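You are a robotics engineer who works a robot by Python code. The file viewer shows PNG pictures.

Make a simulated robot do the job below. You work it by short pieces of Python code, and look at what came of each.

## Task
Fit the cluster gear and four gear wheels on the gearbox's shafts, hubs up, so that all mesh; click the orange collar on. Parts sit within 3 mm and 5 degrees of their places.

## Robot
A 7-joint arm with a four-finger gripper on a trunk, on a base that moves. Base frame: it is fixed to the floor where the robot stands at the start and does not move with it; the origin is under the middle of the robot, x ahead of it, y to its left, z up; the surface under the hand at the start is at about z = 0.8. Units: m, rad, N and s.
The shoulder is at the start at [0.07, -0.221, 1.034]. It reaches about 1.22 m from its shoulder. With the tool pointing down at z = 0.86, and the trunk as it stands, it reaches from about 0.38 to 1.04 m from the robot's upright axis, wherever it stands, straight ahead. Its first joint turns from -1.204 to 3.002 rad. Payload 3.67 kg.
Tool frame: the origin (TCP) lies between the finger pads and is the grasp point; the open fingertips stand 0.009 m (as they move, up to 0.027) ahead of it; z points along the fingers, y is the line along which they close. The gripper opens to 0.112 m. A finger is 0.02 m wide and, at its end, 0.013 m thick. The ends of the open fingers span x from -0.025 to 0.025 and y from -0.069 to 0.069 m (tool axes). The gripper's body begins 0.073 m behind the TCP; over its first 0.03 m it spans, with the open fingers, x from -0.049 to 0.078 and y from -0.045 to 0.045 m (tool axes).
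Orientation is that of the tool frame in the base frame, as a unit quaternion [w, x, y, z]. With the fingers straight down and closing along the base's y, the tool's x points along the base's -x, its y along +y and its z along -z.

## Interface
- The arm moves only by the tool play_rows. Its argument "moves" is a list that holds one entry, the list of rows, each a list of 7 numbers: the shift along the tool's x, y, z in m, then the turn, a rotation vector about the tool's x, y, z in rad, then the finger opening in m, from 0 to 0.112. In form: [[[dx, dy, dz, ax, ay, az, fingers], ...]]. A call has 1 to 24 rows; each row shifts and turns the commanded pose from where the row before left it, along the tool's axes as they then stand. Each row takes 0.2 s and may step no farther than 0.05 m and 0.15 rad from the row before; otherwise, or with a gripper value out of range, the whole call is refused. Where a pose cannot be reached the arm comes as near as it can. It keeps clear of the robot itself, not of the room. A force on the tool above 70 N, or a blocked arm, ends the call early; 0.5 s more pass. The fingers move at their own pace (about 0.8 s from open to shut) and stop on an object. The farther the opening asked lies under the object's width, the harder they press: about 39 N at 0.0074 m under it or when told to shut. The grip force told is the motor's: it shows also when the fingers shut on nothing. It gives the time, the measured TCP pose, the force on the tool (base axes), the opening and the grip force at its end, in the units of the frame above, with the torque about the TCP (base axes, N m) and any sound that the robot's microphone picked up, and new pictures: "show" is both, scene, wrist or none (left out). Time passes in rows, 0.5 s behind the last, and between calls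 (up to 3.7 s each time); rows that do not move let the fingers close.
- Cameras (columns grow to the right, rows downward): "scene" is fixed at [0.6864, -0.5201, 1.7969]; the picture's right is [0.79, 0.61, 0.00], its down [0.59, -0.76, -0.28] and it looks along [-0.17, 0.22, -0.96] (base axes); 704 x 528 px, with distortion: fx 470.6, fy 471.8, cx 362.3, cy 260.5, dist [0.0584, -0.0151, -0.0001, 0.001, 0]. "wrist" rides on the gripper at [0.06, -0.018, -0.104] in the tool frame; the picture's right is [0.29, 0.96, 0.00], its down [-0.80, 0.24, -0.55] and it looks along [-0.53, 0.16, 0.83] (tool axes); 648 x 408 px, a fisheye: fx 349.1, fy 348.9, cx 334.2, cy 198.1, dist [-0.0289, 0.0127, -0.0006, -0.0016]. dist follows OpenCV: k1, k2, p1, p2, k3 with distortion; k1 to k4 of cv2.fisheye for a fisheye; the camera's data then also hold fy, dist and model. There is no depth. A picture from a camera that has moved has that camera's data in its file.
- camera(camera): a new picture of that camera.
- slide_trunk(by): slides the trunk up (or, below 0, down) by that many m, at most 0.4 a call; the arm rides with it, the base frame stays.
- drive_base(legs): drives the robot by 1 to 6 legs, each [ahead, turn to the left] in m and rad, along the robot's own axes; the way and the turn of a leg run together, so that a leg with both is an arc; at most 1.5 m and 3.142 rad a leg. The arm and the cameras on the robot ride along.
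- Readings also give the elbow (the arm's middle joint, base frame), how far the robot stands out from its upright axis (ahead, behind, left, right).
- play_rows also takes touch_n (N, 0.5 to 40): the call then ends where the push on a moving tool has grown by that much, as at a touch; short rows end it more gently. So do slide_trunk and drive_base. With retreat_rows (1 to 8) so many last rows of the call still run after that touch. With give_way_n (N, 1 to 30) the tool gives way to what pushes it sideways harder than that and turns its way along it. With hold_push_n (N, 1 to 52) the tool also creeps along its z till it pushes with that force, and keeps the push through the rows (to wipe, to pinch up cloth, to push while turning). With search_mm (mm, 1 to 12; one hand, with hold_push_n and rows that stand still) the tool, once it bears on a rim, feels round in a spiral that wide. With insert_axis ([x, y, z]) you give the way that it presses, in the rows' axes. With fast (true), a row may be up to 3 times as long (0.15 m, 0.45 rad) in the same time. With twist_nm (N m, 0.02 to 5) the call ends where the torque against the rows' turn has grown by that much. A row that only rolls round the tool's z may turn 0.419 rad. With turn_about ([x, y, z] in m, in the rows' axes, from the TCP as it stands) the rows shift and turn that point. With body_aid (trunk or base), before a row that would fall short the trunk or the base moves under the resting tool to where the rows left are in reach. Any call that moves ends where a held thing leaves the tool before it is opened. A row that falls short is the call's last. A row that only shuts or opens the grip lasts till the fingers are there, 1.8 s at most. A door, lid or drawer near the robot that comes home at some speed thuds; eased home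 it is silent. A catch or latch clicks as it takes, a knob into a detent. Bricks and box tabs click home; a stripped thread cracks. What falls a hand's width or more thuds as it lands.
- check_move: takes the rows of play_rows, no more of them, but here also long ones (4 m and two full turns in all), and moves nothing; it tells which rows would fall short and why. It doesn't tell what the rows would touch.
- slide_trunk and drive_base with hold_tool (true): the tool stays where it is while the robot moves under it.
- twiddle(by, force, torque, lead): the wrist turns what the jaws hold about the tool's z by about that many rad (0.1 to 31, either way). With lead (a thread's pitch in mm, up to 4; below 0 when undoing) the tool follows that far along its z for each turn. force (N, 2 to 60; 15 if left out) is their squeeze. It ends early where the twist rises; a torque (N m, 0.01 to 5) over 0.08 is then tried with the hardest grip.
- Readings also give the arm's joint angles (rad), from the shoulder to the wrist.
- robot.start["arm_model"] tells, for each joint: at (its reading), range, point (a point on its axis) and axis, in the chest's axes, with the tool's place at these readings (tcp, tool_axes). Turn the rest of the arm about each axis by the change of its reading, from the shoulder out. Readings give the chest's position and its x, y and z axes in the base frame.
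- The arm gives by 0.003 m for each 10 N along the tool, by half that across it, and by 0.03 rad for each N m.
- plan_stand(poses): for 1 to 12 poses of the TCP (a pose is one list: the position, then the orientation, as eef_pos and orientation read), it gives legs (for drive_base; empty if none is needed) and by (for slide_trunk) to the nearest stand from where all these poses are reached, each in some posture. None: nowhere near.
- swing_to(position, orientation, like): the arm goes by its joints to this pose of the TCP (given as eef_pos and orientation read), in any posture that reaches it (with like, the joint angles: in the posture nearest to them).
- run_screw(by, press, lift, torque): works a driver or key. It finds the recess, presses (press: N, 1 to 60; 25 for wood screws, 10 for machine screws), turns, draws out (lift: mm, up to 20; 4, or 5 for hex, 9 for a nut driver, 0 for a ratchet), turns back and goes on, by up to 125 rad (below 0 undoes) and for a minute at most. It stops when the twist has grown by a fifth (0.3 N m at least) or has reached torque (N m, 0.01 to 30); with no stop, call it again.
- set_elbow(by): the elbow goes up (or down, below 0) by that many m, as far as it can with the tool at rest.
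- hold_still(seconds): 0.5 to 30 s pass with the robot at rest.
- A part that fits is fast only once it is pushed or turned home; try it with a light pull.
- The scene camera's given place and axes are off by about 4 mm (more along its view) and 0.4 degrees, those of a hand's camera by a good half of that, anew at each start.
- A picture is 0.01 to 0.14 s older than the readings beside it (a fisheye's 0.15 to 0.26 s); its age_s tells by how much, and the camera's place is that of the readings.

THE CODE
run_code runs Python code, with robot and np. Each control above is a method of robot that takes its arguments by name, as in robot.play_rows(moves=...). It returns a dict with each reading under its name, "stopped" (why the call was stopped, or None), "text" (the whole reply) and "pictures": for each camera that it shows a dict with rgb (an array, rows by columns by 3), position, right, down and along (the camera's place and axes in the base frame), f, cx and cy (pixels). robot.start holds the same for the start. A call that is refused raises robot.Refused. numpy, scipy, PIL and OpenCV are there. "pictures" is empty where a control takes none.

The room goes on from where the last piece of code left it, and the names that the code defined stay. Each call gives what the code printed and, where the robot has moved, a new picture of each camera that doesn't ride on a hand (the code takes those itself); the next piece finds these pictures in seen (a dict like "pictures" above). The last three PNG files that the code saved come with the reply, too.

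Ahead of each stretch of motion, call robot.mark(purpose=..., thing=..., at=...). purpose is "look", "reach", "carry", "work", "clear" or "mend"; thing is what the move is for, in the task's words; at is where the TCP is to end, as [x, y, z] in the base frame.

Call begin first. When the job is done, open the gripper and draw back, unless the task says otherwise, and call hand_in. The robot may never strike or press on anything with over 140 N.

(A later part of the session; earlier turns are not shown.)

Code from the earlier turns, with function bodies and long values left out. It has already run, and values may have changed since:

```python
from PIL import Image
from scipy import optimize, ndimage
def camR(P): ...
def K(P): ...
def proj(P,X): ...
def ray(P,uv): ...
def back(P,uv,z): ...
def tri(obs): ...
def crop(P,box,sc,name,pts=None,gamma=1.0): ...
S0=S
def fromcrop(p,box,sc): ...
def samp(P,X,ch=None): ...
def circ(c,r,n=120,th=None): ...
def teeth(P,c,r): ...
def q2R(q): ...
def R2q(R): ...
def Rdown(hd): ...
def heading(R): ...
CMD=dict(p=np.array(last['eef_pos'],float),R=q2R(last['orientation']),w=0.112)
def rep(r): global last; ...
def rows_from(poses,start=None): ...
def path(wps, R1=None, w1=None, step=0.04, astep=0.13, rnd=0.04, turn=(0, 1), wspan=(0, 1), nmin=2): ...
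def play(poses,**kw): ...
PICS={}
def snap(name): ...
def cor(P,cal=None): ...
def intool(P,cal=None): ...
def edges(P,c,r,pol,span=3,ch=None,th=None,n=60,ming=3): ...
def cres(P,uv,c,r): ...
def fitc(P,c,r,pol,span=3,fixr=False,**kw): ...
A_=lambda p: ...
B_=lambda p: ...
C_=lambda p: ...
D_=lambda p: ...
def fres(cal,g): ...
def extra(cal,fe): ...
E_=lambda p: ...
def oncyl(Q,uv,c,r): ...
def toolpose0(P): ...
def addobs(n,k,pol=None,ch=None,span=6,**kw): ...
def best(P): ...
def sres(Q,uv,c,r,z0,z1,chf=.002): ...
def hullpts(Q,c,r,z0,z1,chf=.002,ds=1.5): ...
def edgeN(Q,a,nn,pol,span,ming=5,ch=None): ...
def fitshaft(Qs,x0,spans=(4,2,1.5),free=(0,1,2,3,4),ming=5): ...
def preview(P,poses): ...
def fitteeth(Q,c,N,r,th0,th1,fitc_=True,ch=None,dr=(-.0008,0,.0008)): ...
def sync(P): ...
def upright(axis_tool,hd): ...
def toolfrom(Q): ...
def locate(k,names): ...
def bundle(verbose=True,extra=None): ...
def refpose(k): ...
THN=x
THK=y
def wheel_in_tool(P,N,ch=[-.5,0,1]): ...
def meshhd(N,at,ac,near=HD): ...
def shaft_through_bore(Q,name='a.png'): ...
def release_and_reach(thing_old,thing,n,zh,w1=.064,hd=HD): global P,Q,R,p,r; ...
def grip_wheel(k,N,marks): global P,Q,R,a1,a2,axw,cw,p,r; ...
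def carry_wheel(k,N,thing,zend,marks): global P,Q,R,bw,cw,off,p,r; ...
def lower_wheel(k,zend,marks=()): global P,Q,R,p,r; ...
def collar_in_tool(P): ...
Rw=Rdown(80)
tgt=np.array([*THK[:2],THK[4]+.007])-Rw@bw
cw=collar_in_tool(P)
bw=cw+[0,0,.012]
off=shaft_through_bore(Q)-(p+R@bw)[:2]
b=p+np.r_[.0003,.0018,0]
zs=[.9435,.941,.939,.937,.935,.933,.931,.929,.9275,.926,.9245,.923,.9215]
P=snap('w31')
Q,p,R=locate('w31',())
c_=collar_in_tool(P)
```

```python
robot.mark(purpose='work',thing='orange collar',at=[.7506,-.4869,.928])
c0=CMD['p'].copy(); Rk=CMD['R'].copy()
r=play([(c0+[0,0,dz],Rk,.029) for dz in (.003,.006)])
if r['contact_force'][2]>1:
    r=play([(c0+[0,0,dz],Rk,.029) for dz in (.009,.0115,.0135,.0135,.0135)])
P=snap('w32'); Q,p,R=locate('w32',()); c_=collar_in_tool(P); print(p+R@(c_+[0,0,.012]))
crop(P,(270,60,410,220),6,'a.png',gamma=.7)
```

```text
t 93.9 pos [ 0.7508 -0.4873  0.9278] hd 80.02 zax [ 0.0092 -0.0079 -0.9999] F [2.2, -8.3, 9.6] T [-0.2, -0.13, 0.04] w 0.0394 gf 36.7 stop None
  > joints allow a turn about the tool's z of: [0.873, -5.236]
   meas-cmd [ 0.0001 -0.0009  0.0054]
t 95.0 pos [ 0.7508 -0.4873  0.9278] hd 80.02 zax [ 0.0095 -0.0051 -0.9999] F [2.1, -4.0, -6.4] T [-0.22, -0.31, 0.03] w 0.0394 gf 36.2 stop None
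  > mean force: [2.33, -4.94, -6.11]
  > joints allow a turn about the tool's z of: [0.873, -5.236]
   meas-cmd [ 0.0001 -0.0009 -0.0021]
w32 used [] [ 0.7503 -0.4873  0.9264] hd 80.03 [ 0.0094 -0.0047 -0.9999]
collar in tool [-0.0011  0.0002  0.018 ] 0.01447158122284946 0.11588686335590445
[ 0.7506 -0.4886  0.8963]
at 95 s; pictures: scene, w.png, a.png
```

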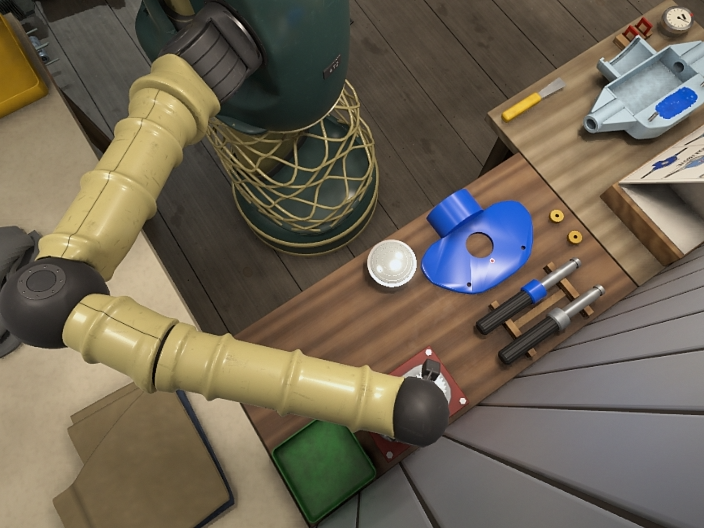

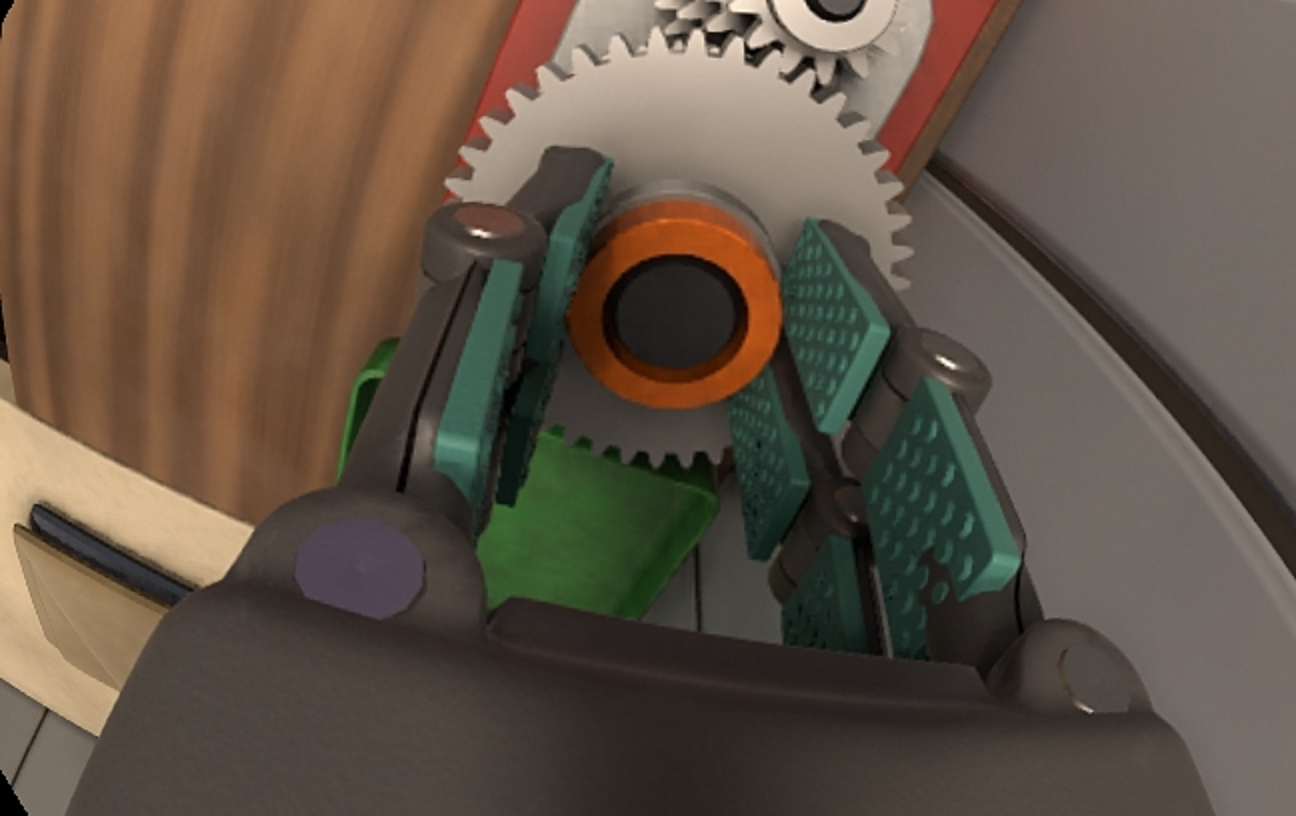

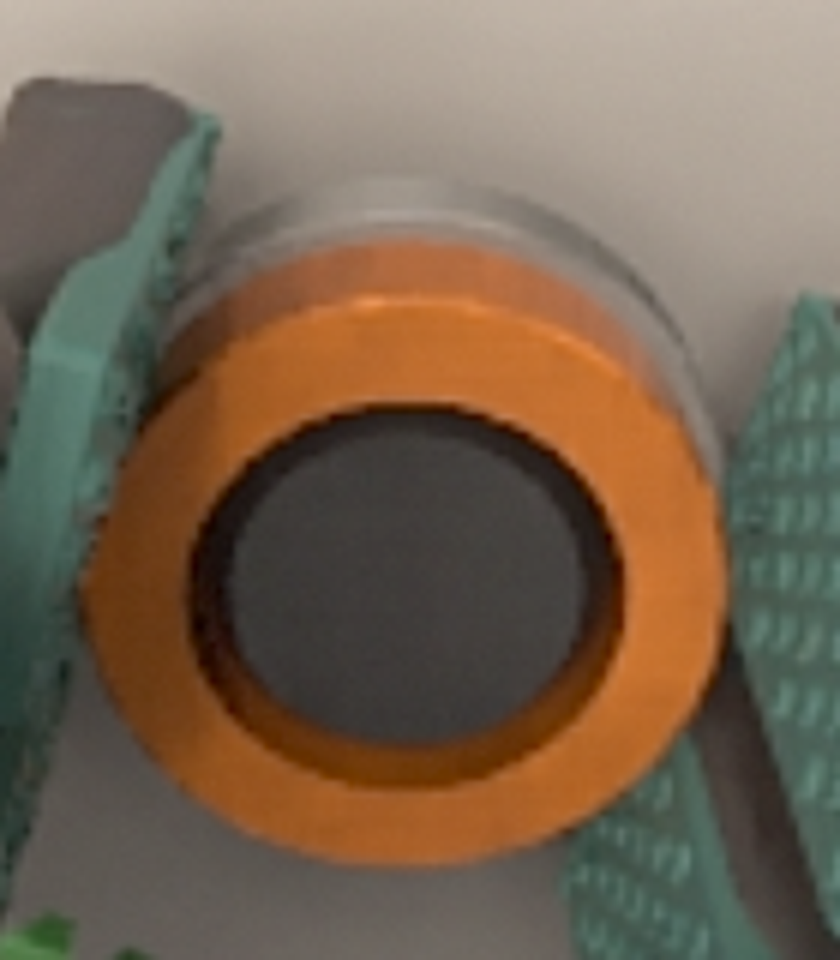

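```python
robot.mark(purpose='clear',thing='orange collar',at=[.68,-.37,1.02])
c1=CMD['p']-[0,0,.002]
r=play([(c1,Rk,.045),(c1,Rk,.06),(c1,Rk,.06)])
r=play(path([c1+[0,0,.06],[.68,-.37,1.02]],w1=.112,step=.03,rnd=.035,wspan=(.45,.95)))
P=snap('w33'); Q,p,R=locate('w33',('bA','bB','bD'))
PICS['s6']=robot.camera(camera='scene')['pictures']['scene']
crop(PICS['s6'],(365,355,460,445),10,'a.png')
u=proj(Q,[.758,-.465,.865])[0].astype(int); crop(P,(u[0]-90,u[1]-90,u[0]+90,u[1]+90),6,'b.png',gamma=.75)
```

```text
t 95.9 pos [ 0.7499 -0.4862  0.9266] hd 80.02 zax [ 0.0046  0.0039 -1.    ] F [-0.1, 0.4, 0.0] T [0.02, -0.01, 0.01] w 0.0597 gf 0.0 stop None
  > mean force: [0.21, -0.04, -0.57]
  > joints allow a turn about the tool's z of: [0.873, -5.236]
   meas-cmd [-0.0008  0.0002 -0.0013]
t 98.2 pos [ 0.679  -0.3705  1.0194] hd 80.02 zax [ 0.0015  0.0013 -1.    ] F [-0.6, -0.1, -0.9] T [-0.02, -0.02, 0.01] w 0.1119 gf 0.0 stop None
  > joints allow a turn about the tool's z of: [0.524, -5.411]
   meas-cmd [-0.001  -0.0005 -0.0006]
w33 used ['bA', 'bB', 'bD'] [ 0.6802 -0.3694  1.0202] hd 79.98 [ 0.0027 -0.0003 -1.    ]
at 98 s; pictures: scene, w.png, a.png, b.png
```

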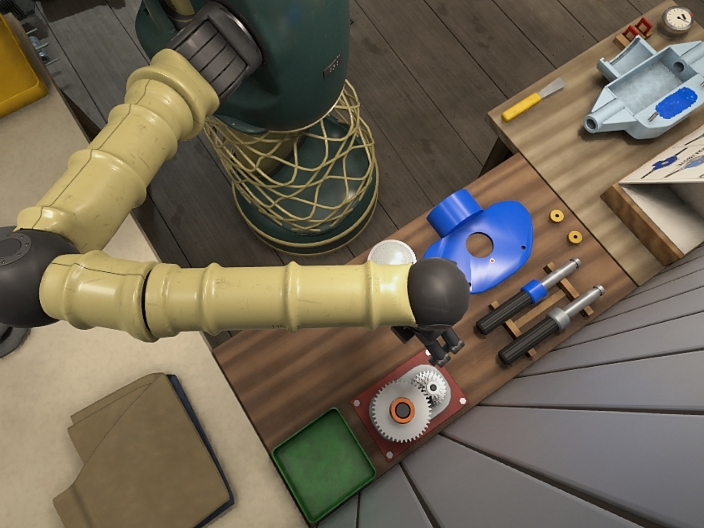

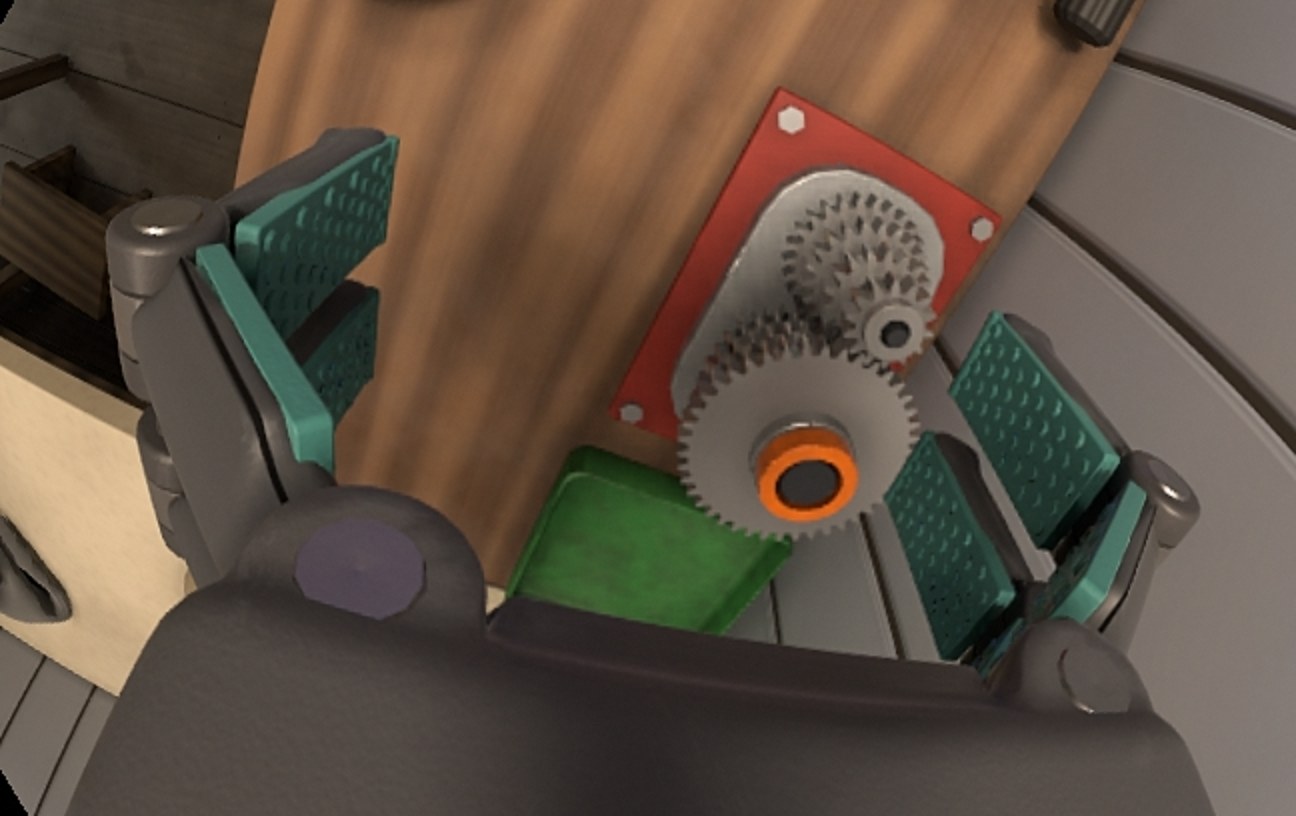

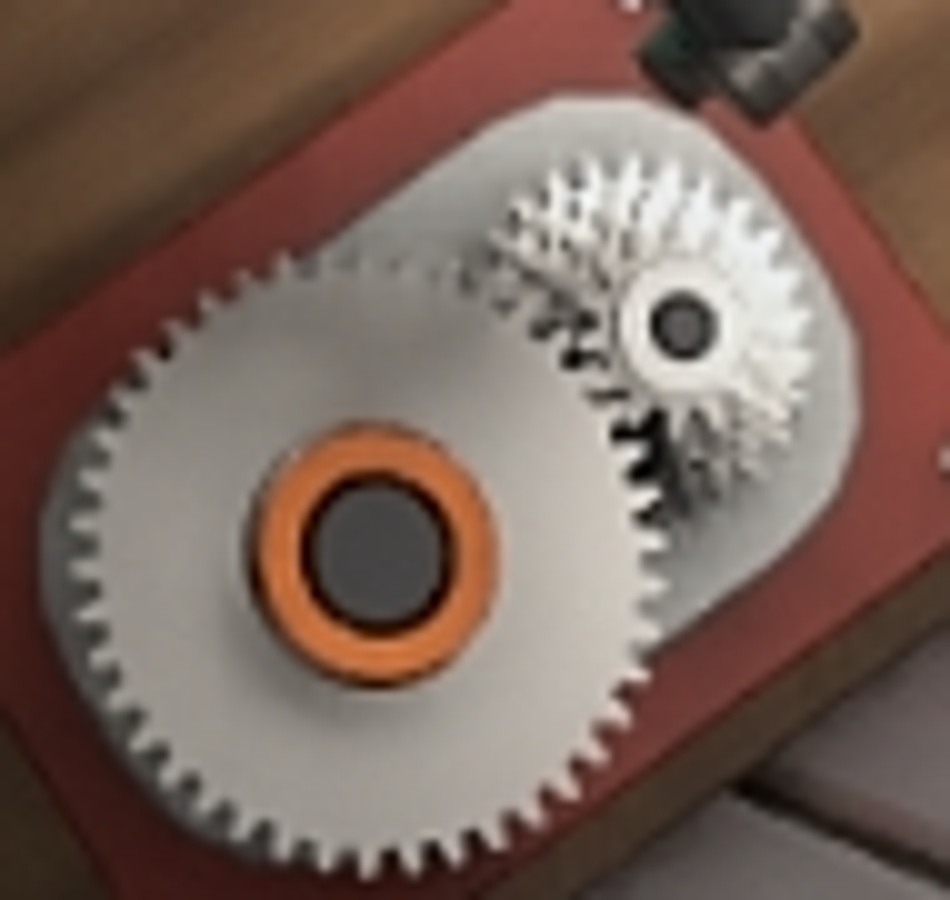

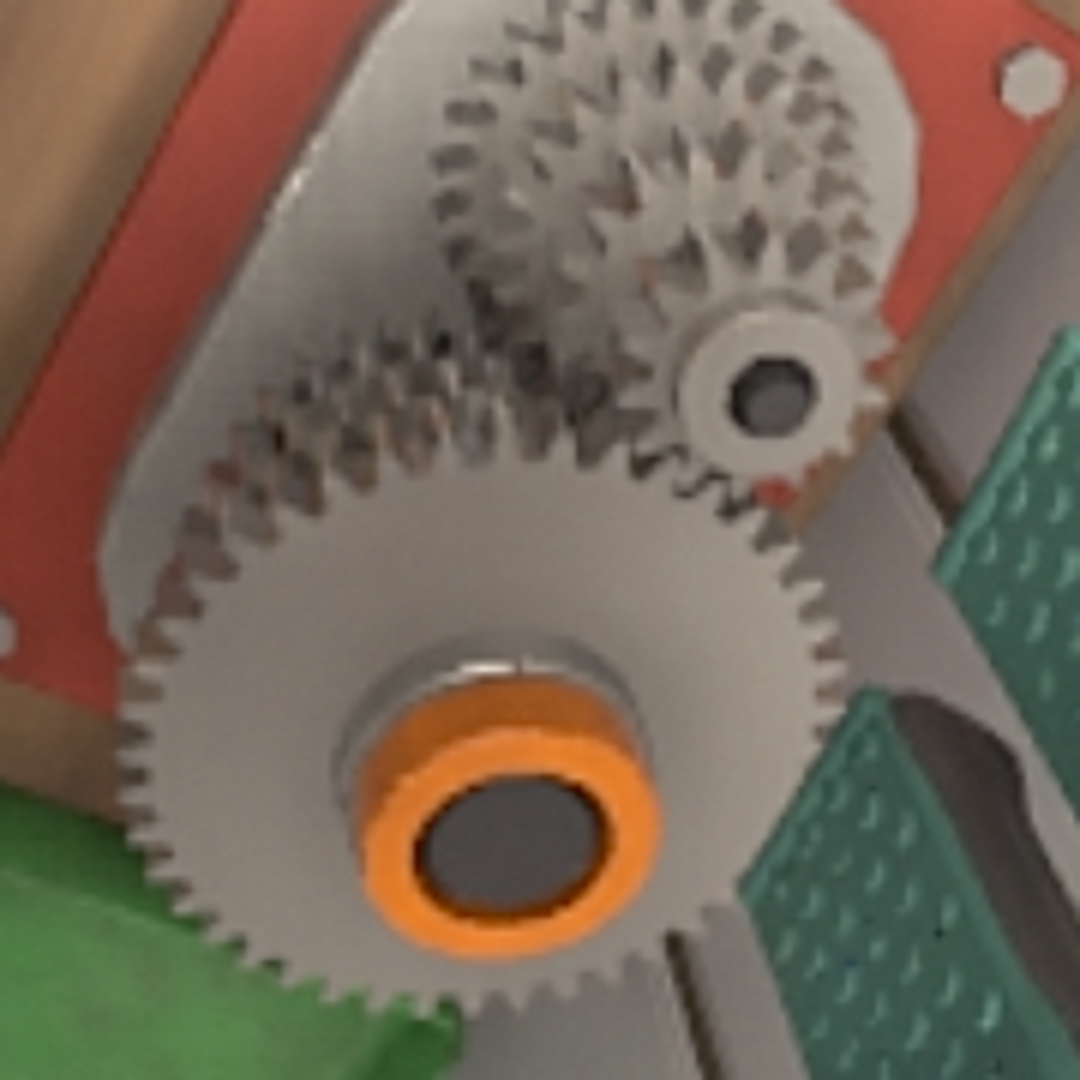

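```python
Qs=cor(PICS['s6'])
def tri_c(f,z):
    a=f(Q,z); b=f(Qs,z); return tri([(Q,proj(Q,np.r_[a[:2],z])[0]),(Qs,proj(Qs,np.r_[b[:2],z])[0])])[0]
print('collar top',tri_c(lambda q,z:fitc(q,[*THK[:2],z],.0143,1,span=3,ch=[1,0,0])[0],.9085),'shaft',THK)
print('cluster hub top',tri_c(lambda q,z:fitc(q,[*THN[:2],z],.0063,1,span=3)[0],.895),'shaft',THN)
print('top wheel face',tri_c(lambda q,z:fitteeth(q,[*THK[:2],z],42,.0525,0,360,ch=[0,0,1])[0],.8875))
d=np.abs(ndimage.gaussian_filter(PICS['s5']['rgb'].astype(float)-S0['rgb'],(1,1,0))).mean(2); Image.fromarray(np.clip(d*4,0,255).astype(np.uint8)).save('a.png')
```

```text
collar top [ 0.7504 -0.4871  0.9091] shaft [ 0.7506 -0.4869  0.0137  0.8205  0.9071]
cluster hub top [ 0.7723 -0.4204  0.8952] shaft [ 0.7724 -0.4204  0.0058  0.8211  0.8974]
top wheel face [ 0.7505 -0.4875  0.8876]
at 98 s; pictures: a.png
```

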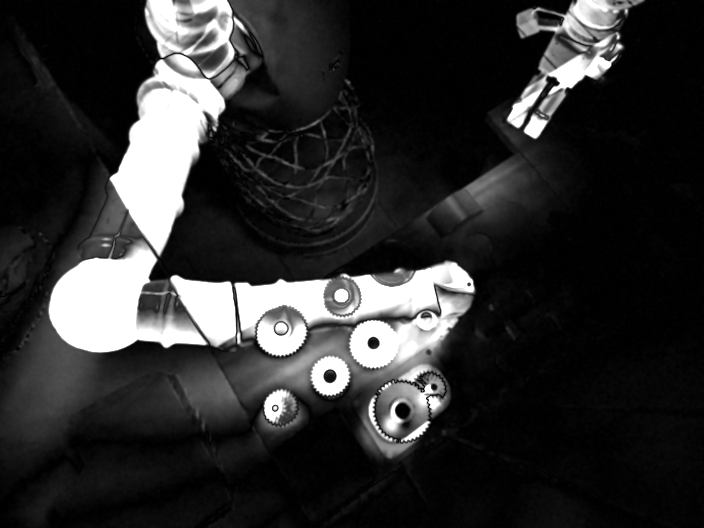

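Request:
hand_in()

```text
Handed in.
```

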